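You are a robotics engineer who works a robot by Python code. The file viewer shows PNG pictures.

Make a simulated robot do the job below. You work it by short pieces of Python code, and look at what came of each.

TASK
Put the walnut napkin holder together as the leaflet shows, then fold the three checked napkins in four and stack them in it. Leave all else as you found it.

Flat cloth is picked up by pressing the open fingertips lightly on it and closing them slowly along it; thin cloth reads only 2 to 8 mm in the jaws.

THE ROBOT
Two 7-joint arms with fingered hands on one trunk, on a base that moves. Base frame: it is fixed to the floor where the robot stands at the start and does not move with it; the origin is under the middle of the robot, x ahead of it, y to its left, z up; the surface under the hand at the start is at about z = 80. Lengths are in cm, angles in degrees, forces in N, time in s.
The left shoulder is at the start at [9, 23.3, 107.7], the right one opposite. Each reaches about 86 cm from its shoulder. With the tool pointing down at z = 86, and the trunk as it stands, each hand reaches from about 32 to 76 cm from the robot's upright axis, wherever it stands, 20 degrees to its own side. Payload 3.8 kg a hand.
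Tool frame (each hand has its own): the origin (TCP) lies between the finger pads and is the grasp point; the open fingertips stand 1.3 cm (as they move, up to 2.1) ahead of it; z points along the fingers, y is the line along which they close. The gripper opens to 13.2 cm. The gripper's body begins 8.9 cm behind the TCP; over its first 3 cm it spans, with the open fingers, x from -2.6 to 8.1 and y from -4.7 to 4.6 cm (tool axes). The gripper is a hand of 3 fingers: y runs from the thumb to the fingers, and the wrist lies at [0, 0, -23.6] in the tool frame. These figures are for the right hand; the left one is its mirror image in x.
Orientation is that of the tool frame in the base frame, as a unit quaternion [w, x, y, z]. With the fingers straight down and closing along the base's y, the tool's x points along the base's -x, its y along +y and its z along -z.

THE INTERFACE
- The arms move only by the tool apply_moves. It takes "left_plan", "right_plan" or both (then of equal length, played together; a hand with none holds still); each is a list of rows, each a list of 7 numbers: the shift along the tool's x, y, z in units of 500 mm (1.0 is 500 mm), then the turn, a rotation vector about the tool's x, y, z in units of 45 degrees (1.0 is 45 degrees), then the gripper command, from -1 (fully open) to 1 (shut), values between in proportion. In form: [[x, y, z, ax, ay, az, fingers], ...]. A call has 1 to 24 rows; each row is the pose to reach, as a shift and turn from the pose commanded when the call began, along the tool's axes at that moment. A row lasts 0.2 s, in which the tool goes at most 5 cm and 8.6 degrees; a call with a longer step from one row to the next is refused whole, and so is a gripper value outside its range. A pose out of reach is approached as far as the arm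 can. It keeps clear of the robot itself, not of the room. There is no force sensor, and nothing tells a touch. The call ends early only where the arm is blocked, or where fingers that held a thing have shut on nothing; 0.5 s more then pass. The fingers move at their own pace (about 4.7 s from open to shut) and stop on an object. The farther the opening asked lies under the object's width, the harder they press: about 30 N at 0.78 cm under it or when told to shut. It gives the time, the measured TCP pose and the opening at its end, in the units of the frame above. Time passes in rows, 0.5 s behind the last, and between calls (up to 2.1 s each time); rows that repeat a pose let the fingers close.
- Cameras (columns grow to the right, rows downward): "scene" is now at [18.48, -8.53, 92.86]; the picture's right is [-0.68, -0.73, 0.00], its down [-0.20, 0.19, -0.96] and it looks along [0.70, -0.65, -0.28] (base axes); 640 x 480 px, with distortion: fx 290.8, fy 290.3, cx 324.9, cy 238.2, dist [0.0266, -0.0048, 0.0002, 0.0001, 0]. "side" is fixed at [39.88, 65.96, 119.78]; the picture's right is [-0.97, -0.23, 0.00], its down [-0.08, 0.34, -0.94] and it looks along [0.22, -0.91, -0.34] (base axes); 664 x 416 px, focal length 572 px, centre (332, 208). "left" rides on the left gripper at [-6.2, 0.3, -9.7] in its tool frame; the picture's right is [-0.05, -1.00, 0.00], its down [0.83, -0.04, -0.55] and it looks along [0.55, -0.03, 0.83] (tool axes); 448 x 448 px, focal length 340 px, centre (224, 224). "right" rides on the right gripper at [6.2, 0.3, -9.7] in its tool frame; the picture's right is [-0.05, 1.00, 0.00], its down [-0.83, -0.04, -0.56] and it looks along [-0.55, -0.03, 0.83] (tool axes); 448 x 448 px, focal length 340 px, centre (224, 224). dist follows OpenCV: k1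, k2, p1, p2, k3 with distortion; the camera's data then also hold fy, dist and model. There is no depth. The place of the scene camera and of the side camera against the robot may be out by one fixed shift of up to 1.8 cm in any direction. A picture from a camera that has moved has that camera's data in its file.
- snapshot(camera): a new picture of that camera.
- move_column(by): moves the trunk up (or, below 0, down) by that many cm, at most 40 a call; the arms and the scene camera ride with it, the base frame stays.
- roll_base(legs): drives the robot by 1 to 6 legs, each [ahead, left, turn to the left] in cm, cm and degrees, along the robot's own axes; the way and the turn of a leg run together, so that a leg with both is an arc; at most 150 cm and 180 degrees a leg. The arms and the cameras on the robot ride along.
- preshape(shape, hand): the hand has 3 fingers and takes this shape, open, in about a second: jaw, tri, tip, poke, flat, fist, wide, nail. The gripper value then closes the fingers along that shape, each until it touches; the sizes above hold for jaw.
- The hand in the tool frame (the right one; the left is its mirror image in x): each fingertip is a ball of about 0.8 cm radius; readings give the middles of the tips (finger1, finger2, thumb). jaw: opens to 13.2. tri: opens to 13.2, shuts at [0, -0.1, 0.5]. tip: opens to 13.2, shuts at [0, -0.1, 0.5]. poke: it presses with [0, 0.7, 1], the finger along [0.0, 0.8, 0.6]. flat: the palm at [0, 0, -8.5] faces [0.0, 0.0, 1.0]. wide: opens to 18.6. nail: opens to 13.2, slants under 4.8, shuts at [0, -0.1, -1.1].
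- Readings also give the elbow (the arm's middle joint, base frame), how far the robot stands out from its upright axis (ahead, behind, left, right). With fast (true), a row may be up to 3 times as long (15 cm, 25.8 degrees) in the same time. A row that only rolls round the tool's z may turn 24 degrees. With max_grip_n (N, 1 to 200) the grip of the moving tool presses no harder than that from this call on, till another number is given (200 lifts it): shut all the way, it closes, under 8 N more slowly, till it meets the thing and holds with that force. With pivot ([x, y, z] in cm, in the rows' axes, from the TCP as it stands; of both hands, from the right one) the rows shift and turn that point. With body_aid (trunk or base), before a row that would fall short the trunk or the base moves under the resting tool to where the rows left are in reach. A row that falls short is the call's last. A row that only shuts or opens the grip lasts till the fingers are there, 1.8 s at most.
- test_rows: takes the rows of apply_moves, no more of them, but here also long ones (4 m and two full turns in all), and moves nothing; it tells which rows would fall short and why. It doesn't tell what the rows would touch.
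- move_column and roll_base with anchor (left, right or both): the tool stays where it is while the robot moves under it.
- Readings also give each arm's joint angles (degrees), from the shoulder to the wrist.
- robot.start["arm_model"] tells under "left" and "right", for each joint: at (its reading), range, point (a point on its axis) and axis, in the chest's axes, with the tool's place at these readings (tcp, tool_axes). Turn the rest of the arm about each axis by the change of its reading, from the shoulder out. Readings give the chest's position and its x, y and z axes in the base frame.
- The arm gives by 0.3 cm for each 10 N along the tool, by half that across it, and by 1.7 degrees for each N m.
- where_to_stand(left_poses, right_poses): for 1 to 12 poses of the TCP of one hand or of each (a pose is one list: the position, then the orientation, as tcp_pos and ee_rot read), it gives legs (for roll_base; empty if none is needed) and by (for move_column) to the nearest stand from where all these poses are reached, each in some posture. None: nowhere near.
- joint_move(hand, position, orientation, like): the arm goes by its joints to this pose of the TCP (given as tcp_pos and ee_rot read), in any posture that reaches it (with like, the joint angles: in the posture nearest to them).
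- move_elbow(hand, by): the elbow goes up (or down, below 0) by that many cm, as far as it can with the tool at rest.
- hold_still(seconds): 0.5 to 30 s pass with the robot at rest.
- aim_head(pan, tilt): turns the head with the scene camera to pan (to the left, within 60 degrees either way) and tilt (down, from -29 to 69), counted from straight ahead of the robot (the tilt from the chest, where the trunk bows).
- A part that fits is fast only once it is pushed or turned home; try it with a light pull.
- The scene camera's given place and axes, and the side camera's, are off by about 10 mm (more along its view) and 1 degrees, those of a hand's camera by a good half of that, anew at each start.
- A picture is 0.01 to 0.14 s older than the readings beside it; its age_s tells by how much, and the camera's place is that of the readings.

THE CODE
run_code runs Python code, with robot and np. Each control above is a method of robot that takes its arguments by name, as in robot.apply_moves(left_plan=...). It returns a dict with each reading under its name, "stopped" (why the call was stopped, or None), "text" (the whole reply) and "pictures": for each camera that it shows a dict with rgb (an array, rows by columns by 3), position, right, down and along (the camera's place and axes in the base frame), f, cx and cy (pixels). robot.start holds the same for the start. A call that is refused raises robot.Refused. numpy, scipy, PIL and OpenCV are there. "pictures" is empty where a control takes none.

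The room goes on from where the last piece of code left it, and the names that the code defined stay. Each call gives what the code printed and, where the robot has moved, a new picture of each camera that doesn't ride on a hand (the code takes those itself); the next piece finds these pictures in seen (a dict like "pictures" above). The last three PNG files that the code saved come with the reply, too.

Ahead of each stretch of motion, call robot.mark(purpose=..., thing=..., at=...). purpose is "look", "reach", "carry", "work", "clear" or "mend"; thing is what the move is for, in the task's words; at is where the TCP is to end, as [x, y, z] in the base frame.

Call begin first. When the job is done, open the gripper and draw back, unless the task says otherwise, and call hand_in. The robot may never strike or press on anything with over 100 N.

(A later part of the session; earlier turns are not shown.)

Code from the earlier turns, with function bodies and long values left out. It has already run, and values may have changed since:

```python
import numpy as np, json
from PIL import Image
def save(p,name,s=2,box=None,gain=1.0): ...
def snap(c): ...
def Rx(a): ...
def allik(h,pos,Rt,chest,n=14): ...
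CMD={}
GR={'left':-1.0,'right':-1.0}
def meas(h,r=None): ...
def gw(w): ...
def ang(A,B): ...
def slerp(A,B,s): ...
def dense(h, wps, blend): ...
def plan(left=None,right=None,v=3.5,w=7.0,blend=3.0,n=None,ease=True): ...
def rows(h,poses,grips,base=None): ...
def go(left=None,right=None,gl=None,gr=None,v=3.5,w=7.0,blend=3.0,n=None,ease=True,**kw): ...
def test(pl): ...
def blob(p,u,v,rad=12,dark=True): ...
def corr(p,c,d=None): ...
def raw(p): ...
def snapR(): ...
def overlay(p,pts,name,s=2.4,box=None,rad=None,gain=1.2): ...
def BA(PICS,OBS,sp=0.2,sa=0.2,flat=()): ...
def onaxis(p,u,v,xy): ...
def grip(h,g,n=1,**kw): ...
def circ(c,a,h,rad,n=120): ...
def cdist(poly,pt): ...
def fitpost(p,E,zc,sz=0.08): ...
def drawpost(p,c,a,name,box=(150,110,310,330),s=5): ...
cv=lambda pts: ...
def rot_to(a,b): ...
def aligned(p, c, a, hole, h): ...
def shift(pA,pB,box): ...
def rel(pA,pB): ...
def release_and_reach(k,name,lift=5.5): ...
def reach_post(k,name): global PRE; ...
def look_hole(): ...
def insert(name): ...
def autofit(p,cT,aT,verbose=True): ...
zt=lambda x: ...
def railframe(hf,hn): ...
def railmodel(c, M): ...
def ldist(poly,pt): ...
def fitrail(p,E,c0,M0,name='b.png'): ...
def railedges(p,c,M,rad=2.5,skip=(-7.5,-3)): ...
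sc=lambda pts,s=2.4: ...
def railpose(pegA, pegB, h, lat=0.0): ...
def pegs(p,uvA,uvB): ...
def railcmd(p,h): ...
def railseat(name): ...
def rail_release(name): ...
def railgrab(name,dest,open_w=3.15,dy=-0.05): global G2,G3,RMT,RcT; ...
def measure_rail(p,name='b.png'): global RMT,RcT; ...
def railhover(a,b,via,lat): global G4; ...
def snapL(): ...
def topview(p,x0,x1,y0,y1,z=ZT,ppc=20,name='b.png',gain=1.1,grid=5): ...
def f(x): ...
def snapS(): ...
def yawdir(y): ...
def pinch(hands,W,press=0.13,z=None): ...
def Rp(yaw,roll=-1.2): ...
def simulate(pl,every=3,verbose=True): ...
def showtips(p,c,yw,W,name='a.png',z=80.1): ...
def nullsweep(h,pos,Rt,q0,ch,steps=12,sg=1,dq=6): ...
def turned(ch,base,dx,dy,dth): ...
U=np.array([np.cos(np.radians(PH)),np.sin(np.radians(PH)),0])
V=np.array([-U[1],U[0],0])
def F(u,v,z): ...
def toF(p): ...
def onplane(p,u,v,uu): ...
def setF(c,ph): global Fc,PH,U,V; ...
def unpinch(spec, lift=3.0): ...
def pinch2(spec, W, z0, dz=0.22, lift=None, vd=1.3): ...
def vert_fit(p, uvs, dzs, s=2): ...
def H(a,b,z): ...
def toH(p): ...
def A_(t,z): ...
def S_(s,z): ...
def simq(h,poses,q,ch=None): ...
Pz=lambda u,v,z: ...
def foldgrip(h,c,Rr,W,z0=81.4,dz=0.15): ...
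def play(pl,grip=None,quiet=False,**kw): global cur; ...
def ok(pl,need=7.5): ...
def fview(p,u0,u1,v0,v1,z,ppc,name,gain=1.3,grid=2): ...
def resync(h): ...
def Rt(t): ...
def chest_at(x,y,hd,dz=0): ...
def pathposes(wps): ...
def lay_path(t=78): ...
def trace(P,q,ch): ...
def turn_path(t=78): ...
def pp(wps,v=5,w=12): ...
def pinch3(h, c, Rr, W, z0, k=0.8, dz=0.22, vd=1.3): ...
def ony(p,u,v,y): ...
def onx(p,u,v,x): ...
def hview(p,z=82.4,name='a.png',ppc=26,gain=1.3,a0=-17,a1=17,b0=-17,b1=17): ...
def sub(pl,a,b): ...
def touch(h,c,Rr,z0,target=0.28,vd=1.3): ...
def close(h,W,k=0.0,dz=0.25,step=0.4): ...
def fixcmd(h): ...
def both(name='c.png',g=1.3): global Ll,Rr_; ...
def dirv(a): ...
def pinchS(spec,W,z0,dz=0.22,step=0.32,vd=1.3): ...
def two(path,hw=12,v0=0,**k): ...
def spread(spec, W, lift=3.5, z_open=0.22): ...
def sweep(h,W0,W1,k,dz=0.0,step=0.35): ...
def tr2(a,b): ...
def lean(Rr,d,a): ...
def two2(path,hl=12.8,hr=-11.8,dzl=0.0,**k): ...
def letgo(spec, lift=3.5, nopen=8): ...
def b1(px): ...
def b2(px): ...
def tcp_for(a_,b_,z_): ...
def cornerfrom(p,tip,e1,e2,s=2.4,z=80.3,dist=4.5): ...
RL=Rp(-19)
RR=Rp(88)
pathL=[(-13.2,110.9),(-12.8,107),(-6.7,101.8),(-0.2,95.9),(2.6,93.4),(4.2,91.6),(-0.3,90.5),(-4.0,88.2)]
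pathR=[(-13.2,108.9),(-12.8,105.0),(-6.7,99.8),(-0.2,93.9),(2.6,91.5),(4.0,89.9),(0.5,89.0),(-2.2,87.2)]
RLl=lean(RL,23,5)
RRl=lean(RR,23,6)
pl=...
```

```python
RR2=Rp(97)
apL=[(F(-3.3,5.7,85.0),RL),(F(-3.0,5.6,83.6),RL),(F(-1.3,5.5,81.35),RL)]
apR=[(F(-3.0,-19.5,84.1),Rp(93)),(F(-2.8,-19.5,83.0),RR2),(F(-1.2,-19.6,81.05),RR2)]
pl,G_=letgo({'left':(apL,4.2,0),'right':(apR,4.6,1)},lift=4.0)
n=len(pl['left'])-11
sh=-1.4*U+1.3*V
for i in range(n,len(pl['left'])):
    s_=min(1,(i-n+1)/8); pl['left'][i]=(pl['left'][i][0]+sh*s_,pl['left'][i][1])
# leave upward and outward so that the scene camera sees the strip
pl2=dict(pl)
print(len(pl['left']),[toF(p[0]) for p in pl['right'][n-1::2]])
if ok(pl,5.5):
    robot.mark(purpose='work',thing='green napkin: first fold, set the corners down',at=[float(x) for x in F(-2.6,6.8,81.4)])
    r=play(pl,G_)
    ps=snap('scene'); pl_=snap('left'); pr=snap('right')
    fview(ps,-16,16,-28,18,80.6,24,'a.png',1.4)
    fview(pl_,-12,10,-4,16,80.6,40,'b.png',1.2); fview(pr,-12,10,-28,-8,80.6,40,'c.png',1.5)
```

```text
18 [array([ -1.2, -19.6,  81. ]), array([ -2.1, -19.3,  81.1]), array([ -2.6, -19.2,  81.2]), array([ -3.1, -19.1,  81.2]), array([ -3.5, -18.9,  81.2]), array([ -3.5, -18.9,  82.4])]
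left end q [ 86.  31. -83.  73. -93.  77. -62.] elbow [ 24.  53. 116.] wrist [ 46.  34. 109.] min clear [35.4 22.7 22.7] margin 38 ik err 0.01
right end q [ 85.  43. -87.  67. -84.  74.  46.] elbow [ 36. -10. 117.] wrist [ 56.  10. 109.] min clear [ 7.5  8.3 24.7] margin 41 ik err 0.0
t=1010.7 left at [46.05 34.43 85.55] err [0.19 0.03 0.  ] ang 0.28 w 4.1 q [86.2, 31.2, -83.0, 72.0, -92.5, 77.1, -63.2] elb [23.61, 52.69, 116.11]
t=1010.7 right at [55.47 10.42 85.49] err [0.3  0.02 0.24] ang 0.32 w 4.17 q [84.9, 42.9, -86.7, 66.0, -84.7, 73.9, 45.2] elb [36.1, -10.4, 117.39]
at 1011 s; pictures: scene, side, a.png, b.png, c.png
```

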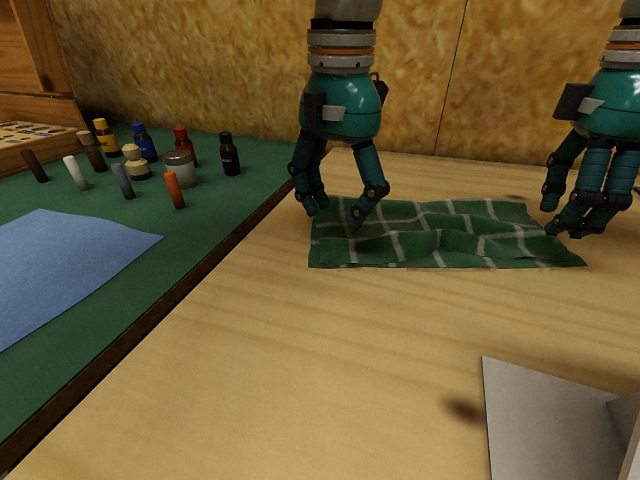

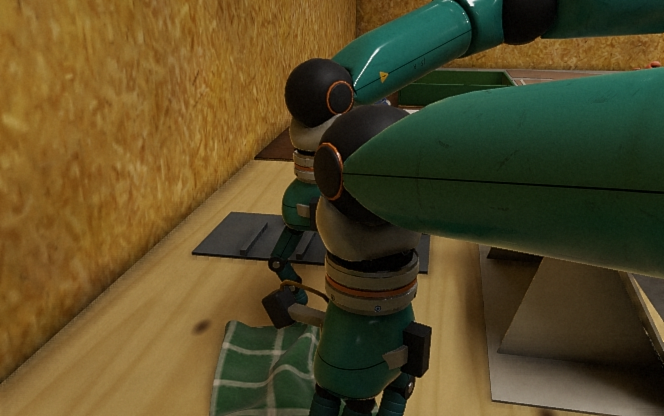

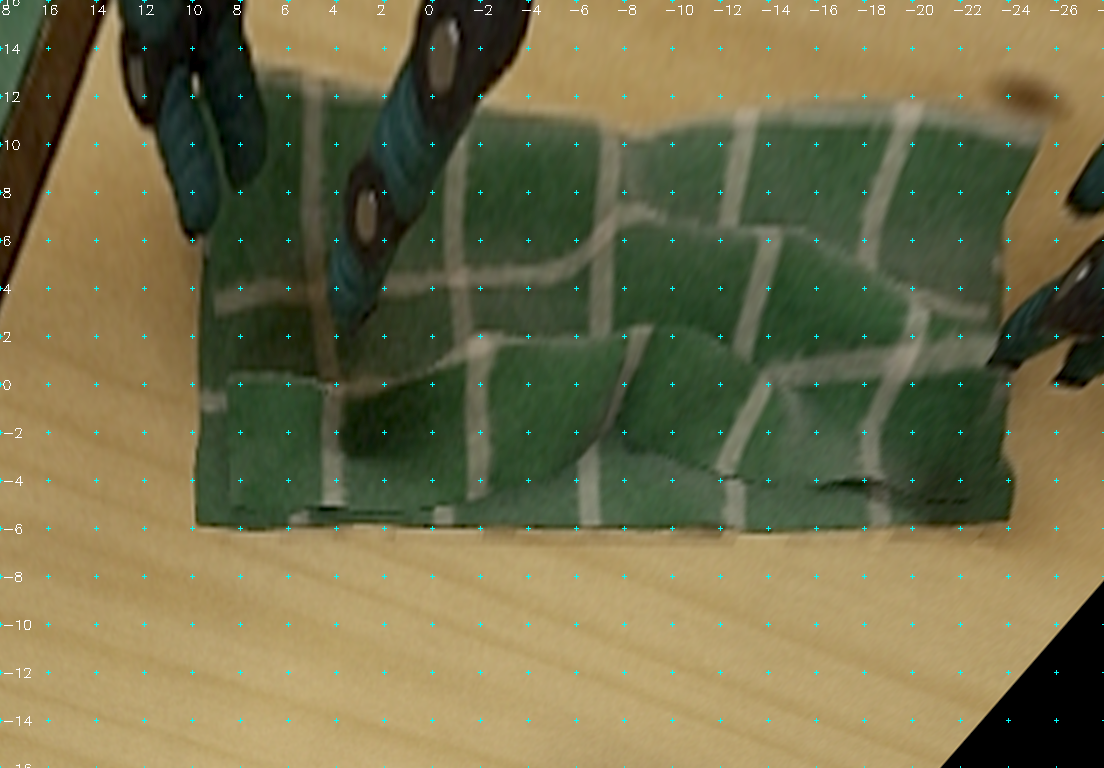

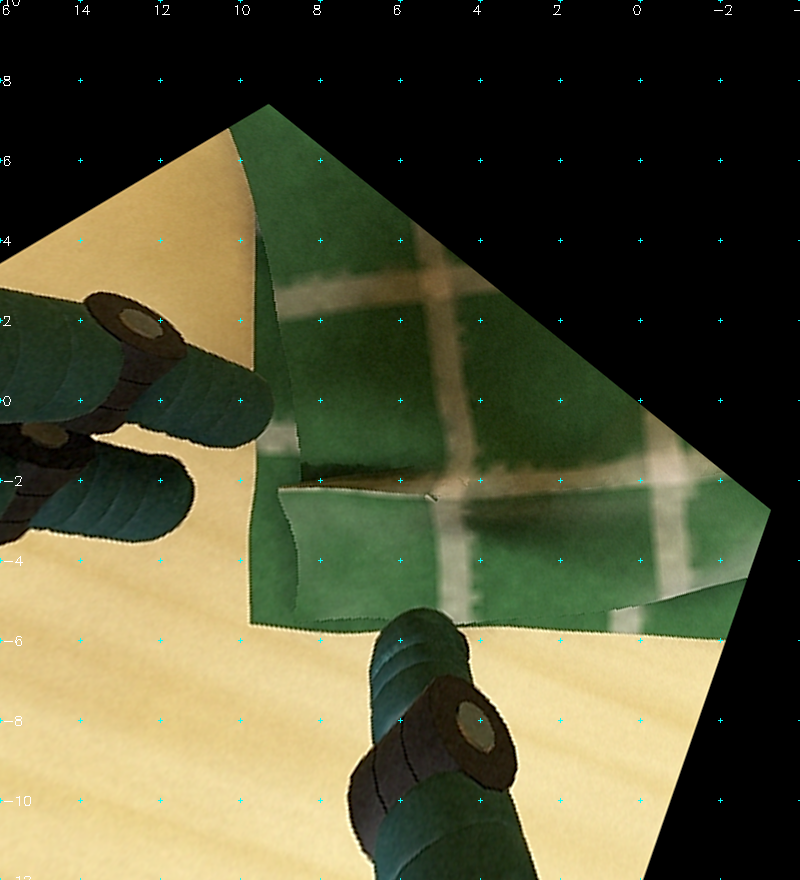

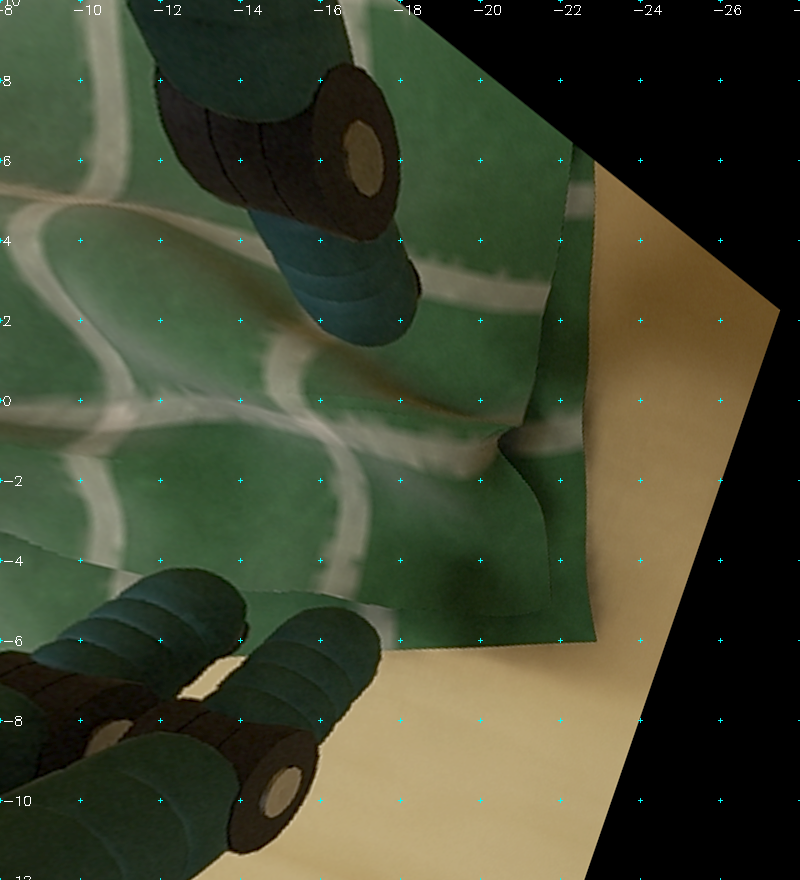

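```python
RS=lean(Rp(113,0),23,12)
hov=F(1.5,-6.8,88.0)
pl=plan(left=[(F(-6,11,91),Rp(-10)),(np.array([31.2,50,100.]),Rp(10))],right=[(F(-1.5,-14,88.5),lean(Rp(105,0),23,6)),(hov,RS)],v=3.2); n=len(pl['left']); print(n)
chk={'right':pl['right']+[(F(1.5,-6.8,83),RS),(F(-2,-6.8,83),RS)]}
if ok(pl,5.5) and ok(chk,5.5):
    robot.mark(purpose='reach',thing='green napkin: smooth the top layer',at=[float(x) for x in F(1.5,-6.8,83)])
    r=play(pl,{'right':[gw(6.0)]*n})
    print(r['right_fingertips'])
    ps=snap('scene'); pr=snap('right')
    fview(ps,-16,16,-28,18,80.6,24,'a.png',1.4); save(pr,'b.png',2,None,1.4); fview(pr,-12,14,-18,8,80.6,36,'c.png',1.5)
```

```text
10
left end q [ 90.  75. -76. 114. -81.  86. -34.] elbow [  9.  69. 126.] wrist [ 31.  50. 124.] min clear [39.6 23.6 23.3] margin 29 ik err 0.0
right end q [ 90.  32. -87.  69. -95.  67.  47.] elbow [ 36.  -4. 118.] wrist [ 51.  22. 111.] min clear [10.4 11.2 20.8] margin 42 ik err 0.0
right end q [  87.   34.  -91.   77. -100.   62.   54.] elbow [ 36.  -6. 116.] wrist [ 47.  20. 106.] min clear [ 8.7  9.5 17.1] margin 42 ik err 0.0
t=1013.2 left at [ 31.37  50.11 100.  ] err [0.17 0.11 0.  ] ang 0.05 w 4.1 q [89.8, 74.4, -76.4, 113.6, -81.2, 85.5, -34.4] elb [8.6, 68.8, 126.01]
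t=1013.2 right at [55.37 23.54 88.39] err [0.33 0.01 0.39] ang 0.29 w 5.92 q [91.1, 32.3, -88.1, 68.2, -93.6, 66.1, 46.1] elb [36.41, -3.61, 118.89]
[[1.24, 3.89, 0.49], [-1.27, 3.81, 0.59], [0.03, -3.85, 0.42]]
at 1013 s; pictures: scene, side, a.png, b.png, c.png
```

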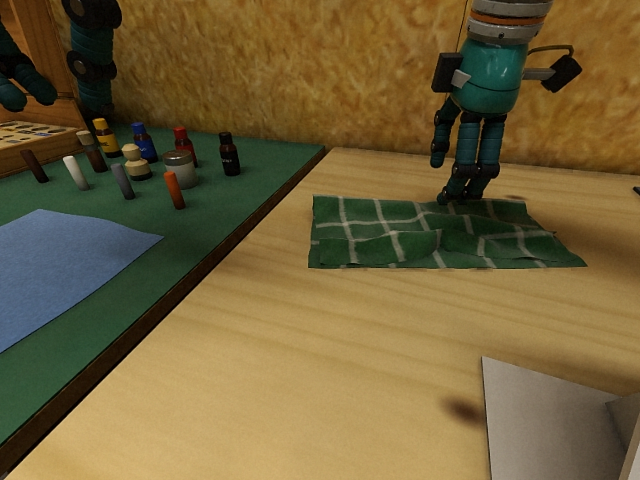

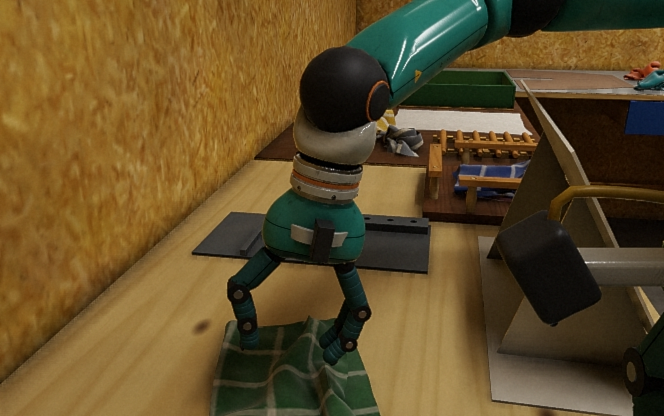

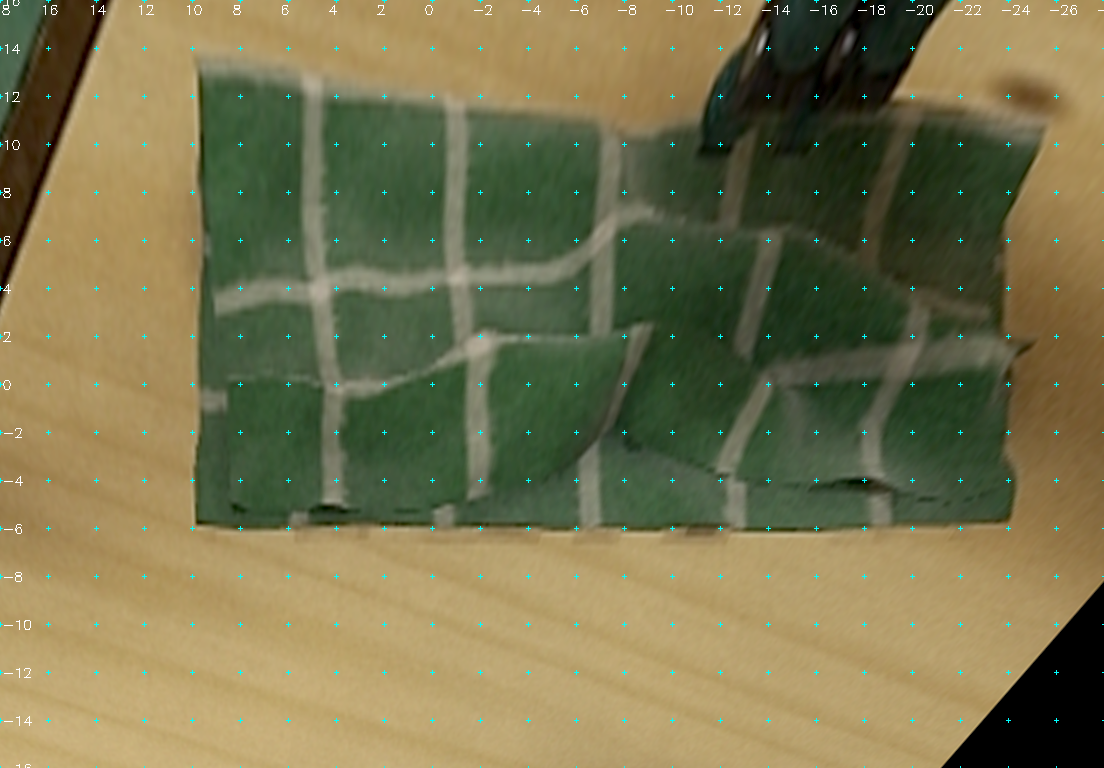

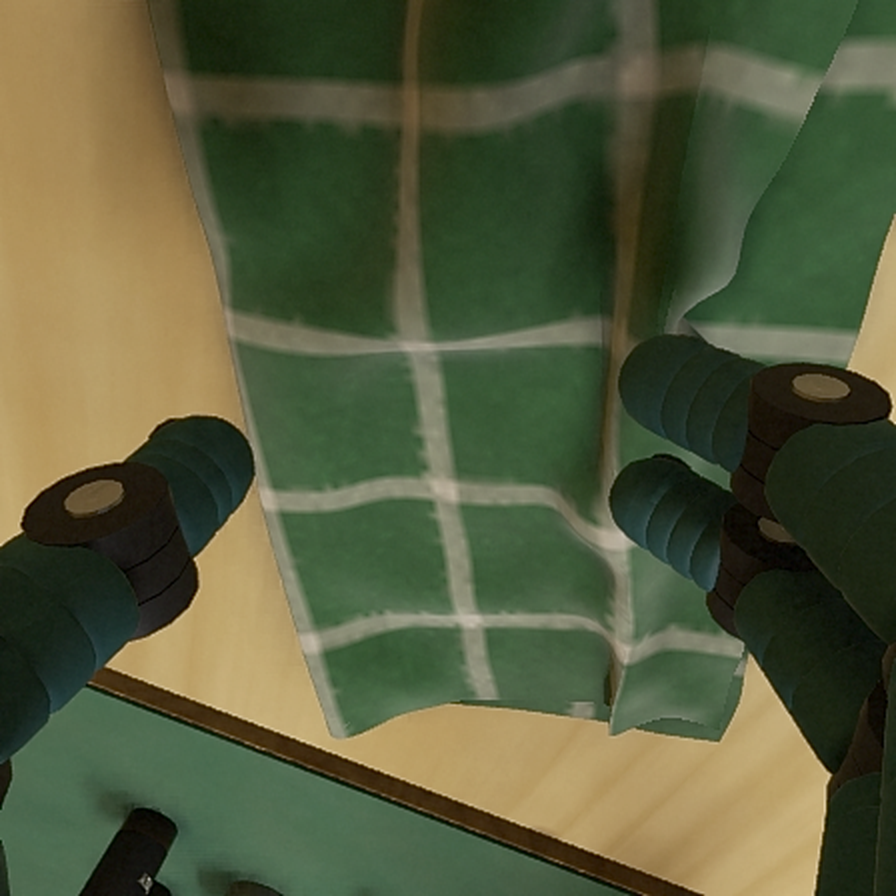

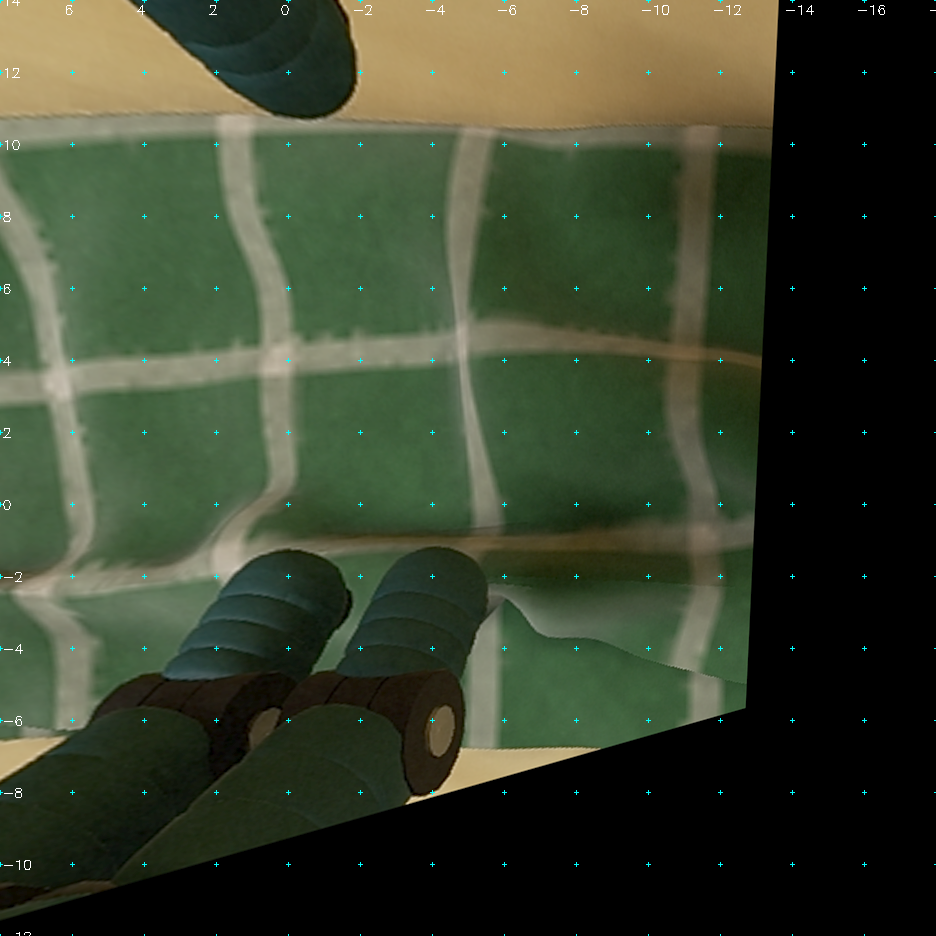

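```python
robot.mark(purpose='work',thing='green napkin: smooth the top layer',at=[float(x) for x in F(-2.2,-8.3,82.4)])
r=play(plan(right=[(F(0.6,-8.3,84.6),RS),(F(0.8,-8.3,82.1),RS)],v=1.5,blend=1.0))
print(r['right_fingertips'])
e=meas('right')[0][2]-82.1-0.36; print('give',e)
z=82.1 if e>0.04 else 81.95
pr=snap('right'); save(pr,'a.png',2,None,1.4)
r=play(plan(right=[(F(0.8,-8.3,z),RS),(F(-2.2,-8.3,z),RS)],v=0.6,blend=0.1))
pr=snap('right'); ps=snap('scene'); save(pr,'b.png',2,None,1.4); fview(ps,-16,16,-28,18,80.6,24,'c.png',1.4)
```

```text
t=1014.9 right at [55.35 21.89 82.47] err [0.37 0.02 0.37] ang 0.25 w 5.92 q [85.7, 31.4, -90.1, 66.5, -96.8, 61.0, 45.5] elb [36.21, -4.2, 115.59]
[[1.24, 3.89, 0.49], [-1.27, 3.81, 0.59], [0.03, -3.85, 0.42]]
give 0.01000000000000456
t=1016.7 right at [52.53 20.72 82.33] err [0.31 0.02 0.38] ang 0.25 w 5.97 q [85.6, 35.8, -91.3, 77.0, -100.0, 60.7, 52.7] elb [36.31, -6.62, 116.31]
at 1017 s; pictures: scene, side, a.png, b.png, c.png
```

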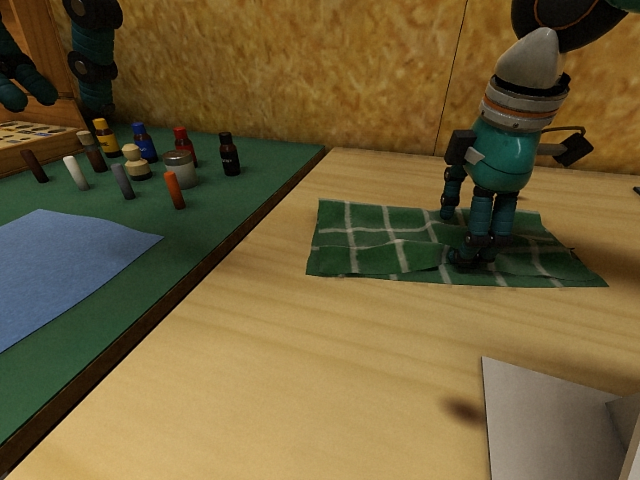

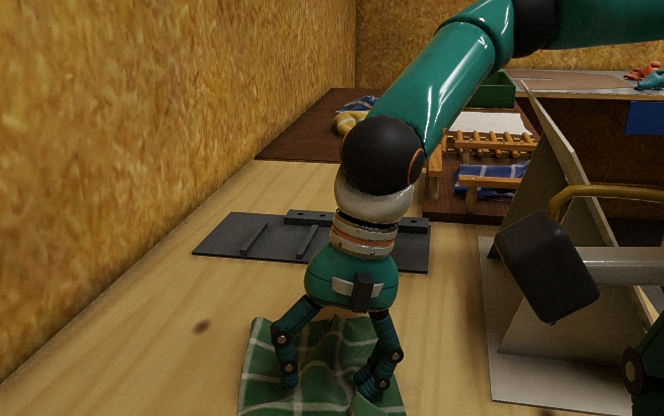

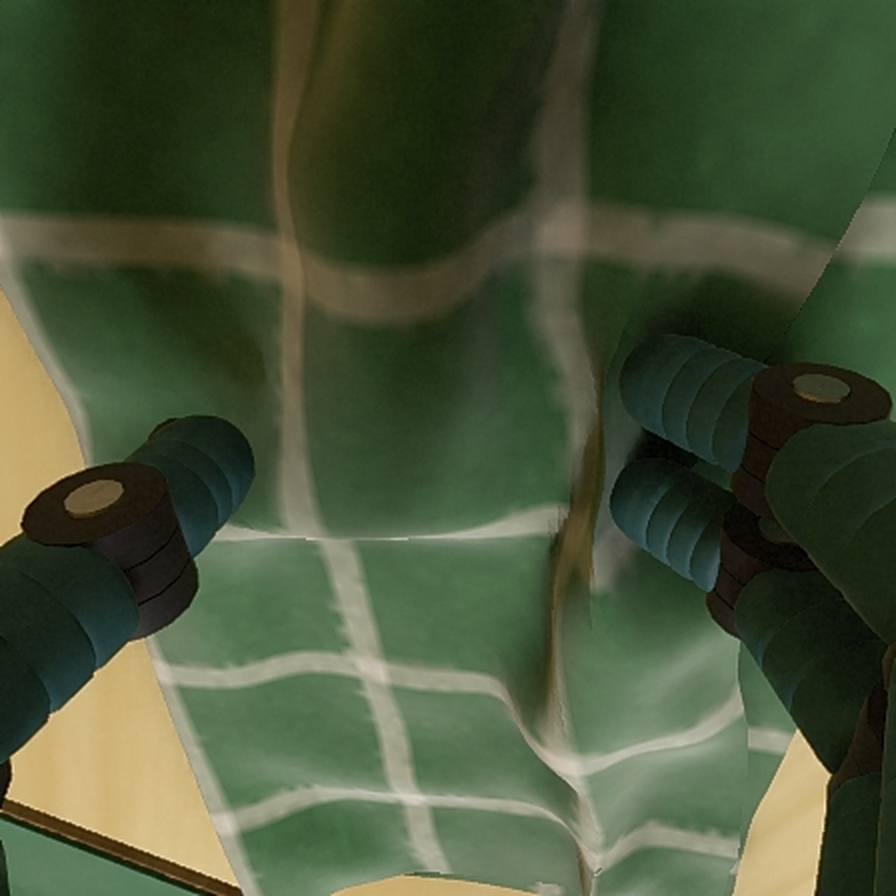

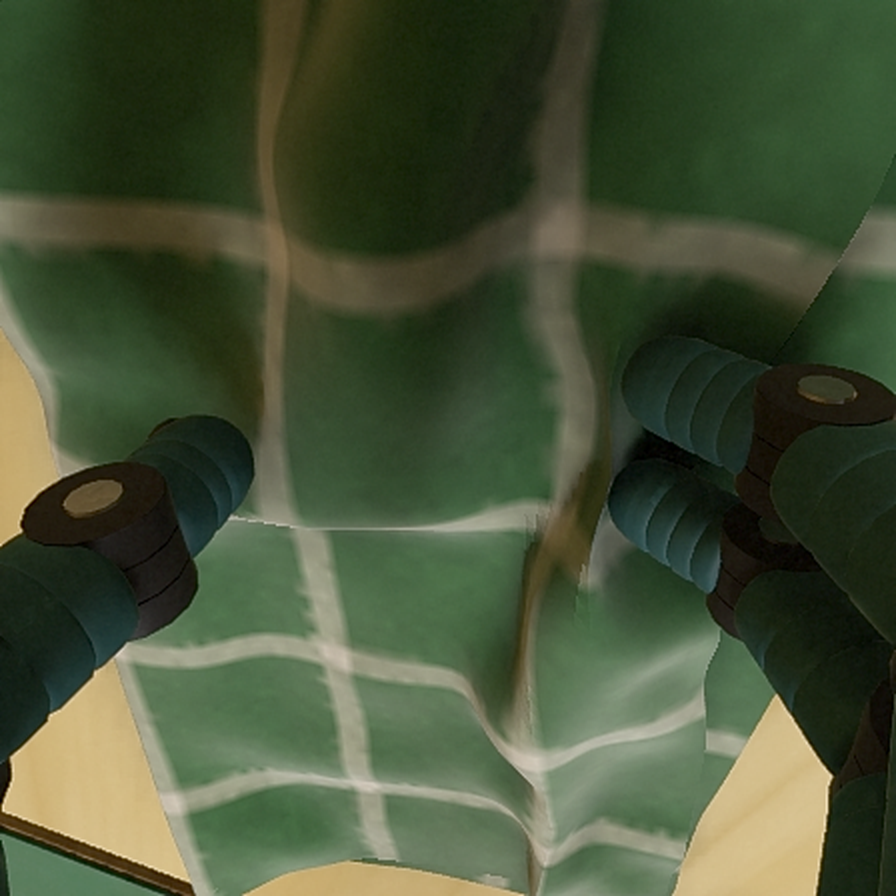

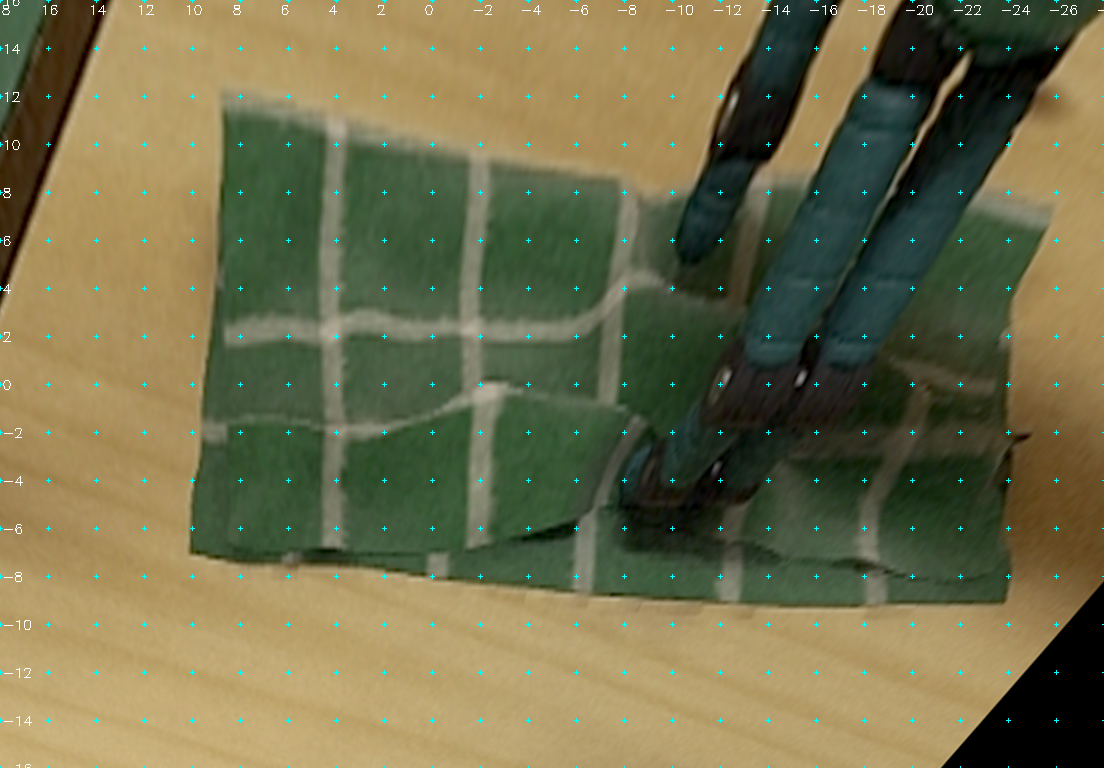

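```python
RV=Rp(113,-1.1); uf=-5.55-0.32   # commanded place of the finger tips
def pose_f(W,a,zb,u=uf):
    h=(W+1.75)/2; Rr=lean(Rp(113,-1.1*(1-a/12)),23,a)
    off=Rr@np.array([0,h,0.54]); return (F(u,-8.3,zb+0.8)-off,Rr)
P=[];G_=[]
for W,a,zb in [(6.5,11,79.85),(7.0,9.5,79.87),(7.6,8,79.87),(8.1,6,79.87),(8.4,4,79.85),(8.4,2,79.8),(8.4,0,79.72),(8.4,0,79.65)]:
    P.append(pose_f(W,a,zb)); G_.append(gw(W))
p0=P[-1][0]; print(toF(p0),toF(CMD['right'][0]),toF(P[0][0]))
for W in np.arange(8.8,12.01,0.4):
    P.append((p0-U*(W-8.4)/2,RV)); G_.append(gw(W))
P.append(P[-1]); G_.append(G_[-1])
pl={'right':P}
if ok(pl,5.5):
    robot.mark(purpose='work',thing='green napkin: smooth the top layer',at=[float(x) for x in P[-1][0]])
    r=play(pl,{'right':G_}); print(r['right_fingertips'])
    pr=snap('right'); ps=snap('scene'); save(pr,'b.png',2,None,1.4); fview(ps,-16,16,-28,18,80.6,24,'c.png',1.4)
```

```text
[-0.8 -8.3 80.9] [-2.2 -8.3 82. ] [-1.9 -8.3 82. ]
right end q [ 85.  27. -89.  58. -87.  71.  37.] elbow [ 36.  -2. 114.] wrist [ 52.  21. 105.] min clear [ 7.1  7.7 17.9] margin 43 ik err 0.0
t=1020.7 right at [52.3  20.66 81.38] err [0.44 0.11 0.49] ang 0.38 w 12.05 q [84.8, 27.3, -88.3, 57.7, -87.0, 71.6, 36.6] elb [35.8, -2.21, 114.51]
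[[1.16, 6.97, 0.52], [-1.19, 6.72, 0.53], [-0.01, -7.13, 0.33]]
at 1021 s; pictures: scene, side, b.png, c.png
```

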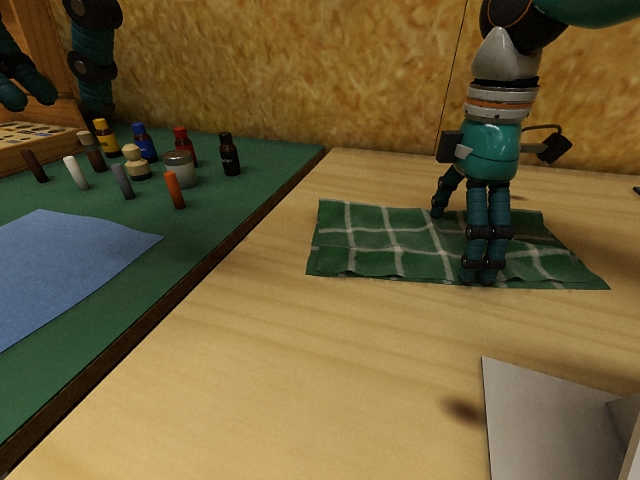

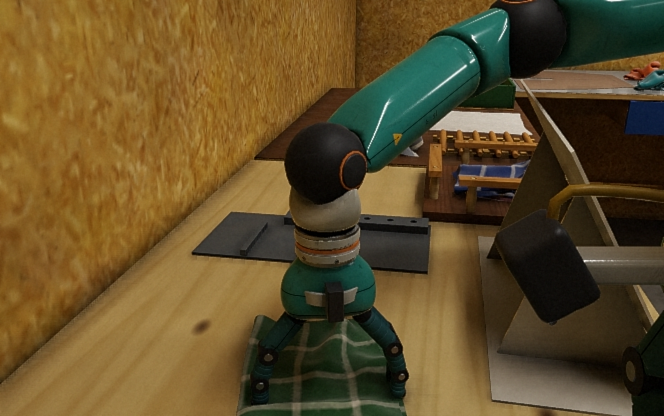

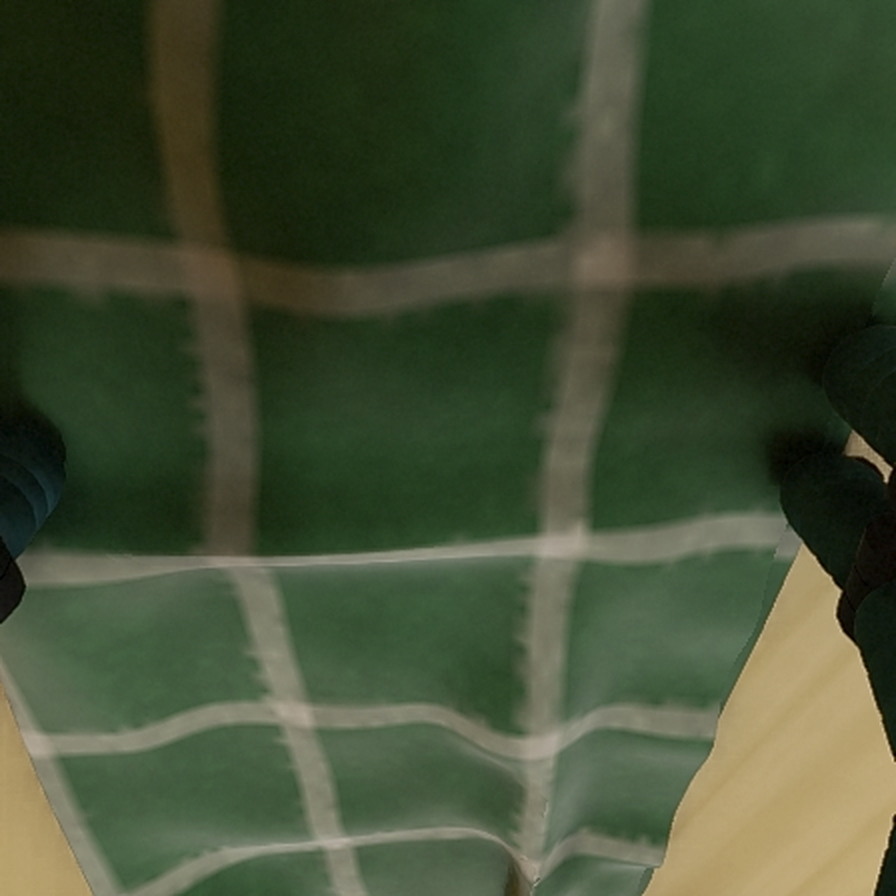

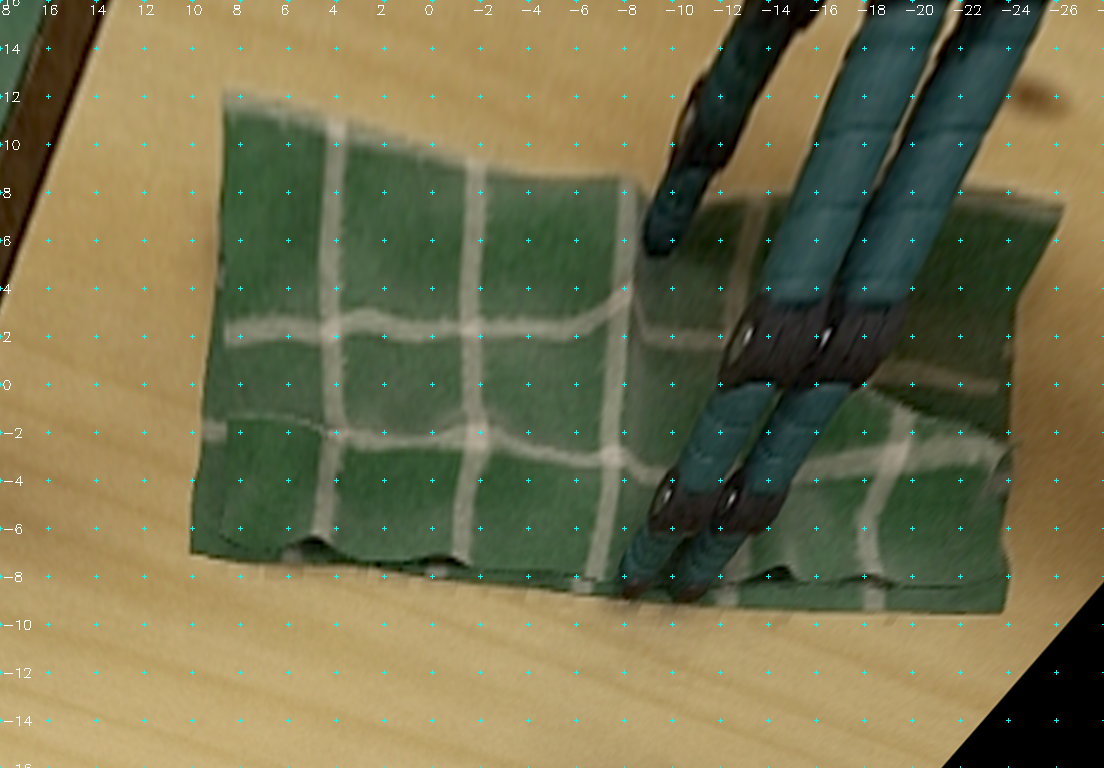

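```python
R2=Rp(19,-0.8); p0,_=CMD['right']
hov=F(-1.0,-6.5,88.5)
pl=plan(right=[(p0+[0,0,2.0],RV),(F(-2,-7.6,87),Rp(85)),(hov,R2)],v=2.0,w=8,blend=1.2); n=len(pl['right']); print(n)
chk={'right':pl['right']+[(F(-1,-6.5,84),R2),(F(-1,-6.5,80.6),R2)]}
if ok(chk,5.5):
    robot.mark(purpose='reach',thing='green napkin: centre line for the second fold',at=[float(x) for x in F(-1,-6.5,81)])
    r=play(pl,{'right':[GR['right']]*2+[gw(7.0)]*(n-2)})
    ps=snap('scene'); pr=snap('right')
    fview(ps,-16,16,-28,18,80.6,24,'a.png',1.4); showtips(pr,hov+[0.35,0,0],19,7.0,'b.png',80.4); fview(pr,-12,14,-26,12,80.6,28,'c.png',1.5)
```

```text
15
right end q [ 86.  23. -90.  52. -85.  70. 129.] elbow [ 35.   0. 114.] wrist [ 53.  23. 104.] min clear [ 7.3  7.9 22.1] margin 39 ik err 0.01
t=1024.3 right at [52.96 22.89 88.87] err [0.34 0.06 0.37] ang 0.18 w 6.95 q [92.4, 28.6, -87.8, 59.0, -81.9, 75.8, 131.5] elb [36.2, -1.41, 119.0]
at 1024 s; pictures: scene, side, a.png, b.png, c.png
```

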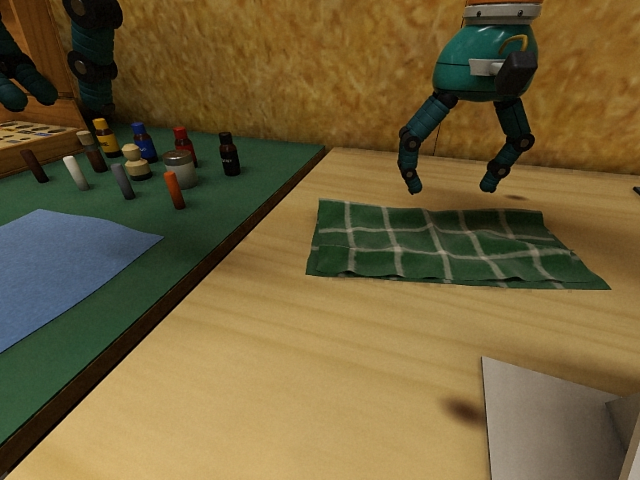

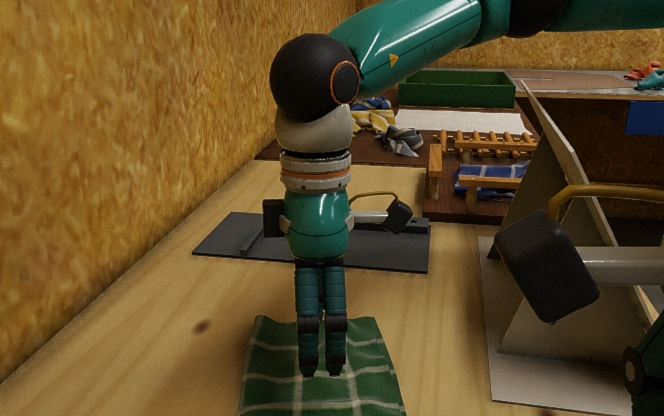

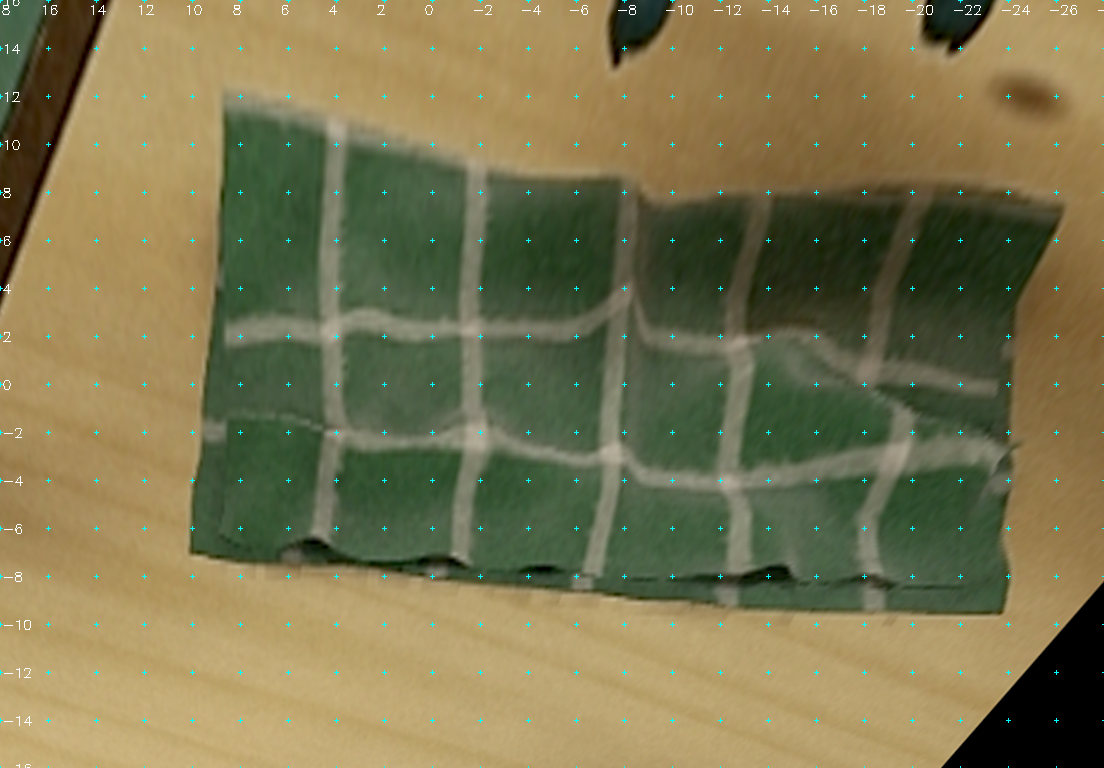

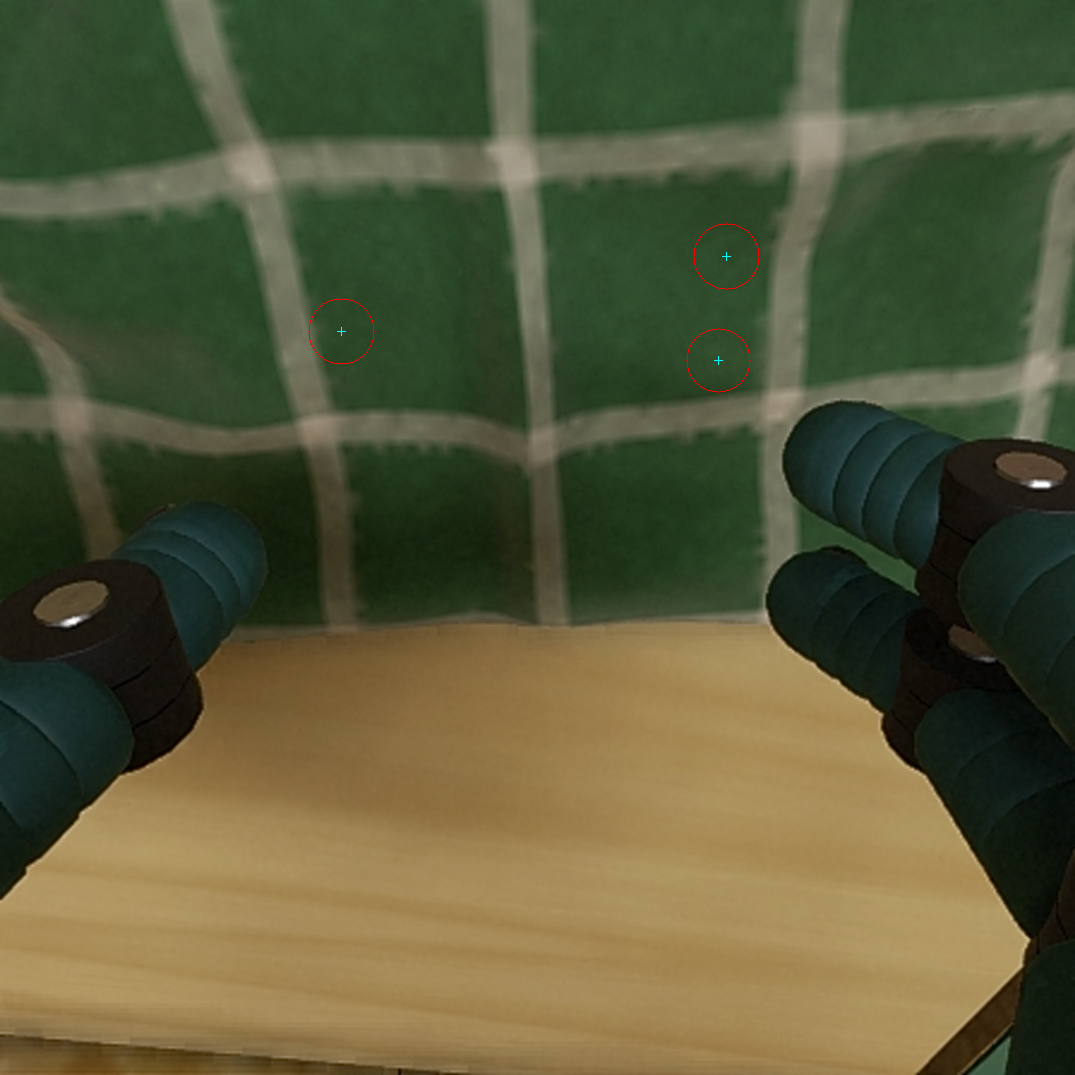

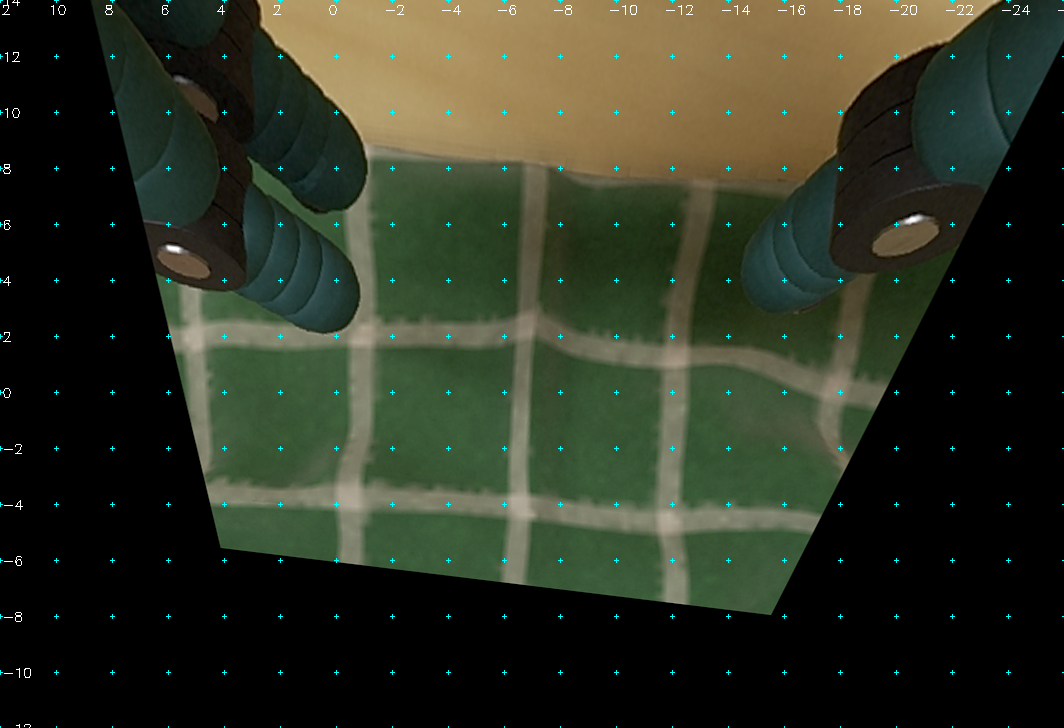

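```python
c2=F(-0.9,-6.85,81)
robot.mark(purpose='reach',thing='green napkin: centre line for the second fold',at=[float(x) for x in c2])
z=touch('right',c2,R2,80.72,target=0.66,vd=1.6)
r=sweep('right',7.0,4.2,0.0)
ps=snap('scene'); pr=snap('right')
fview(ps,-16,16,-28,18,80.6,24,'a.png',1.4); save(pr,'b.png',2,None,1.4); save(ps,'c.png',3,(280,150,640,330),1.5)
```

```text
touch 80.72 give 0.73 [[1.13, 4.37, 0.6], [-1.16, 4.27, 0.52], [-0.02, -4.36, 0.3]]
t=1030.2 right at [53.23 22.66 81.35] err [0.38 0.12 0.63] ang 0.45 w 2.55 q [86.0, 23.5, -89.7, 51.4, -84.5, 70.0, 127.9] elb [35.5, 0.11, 114.39]
at 1030 s; pictures: scene, side, a.png, b.png, c.png
```

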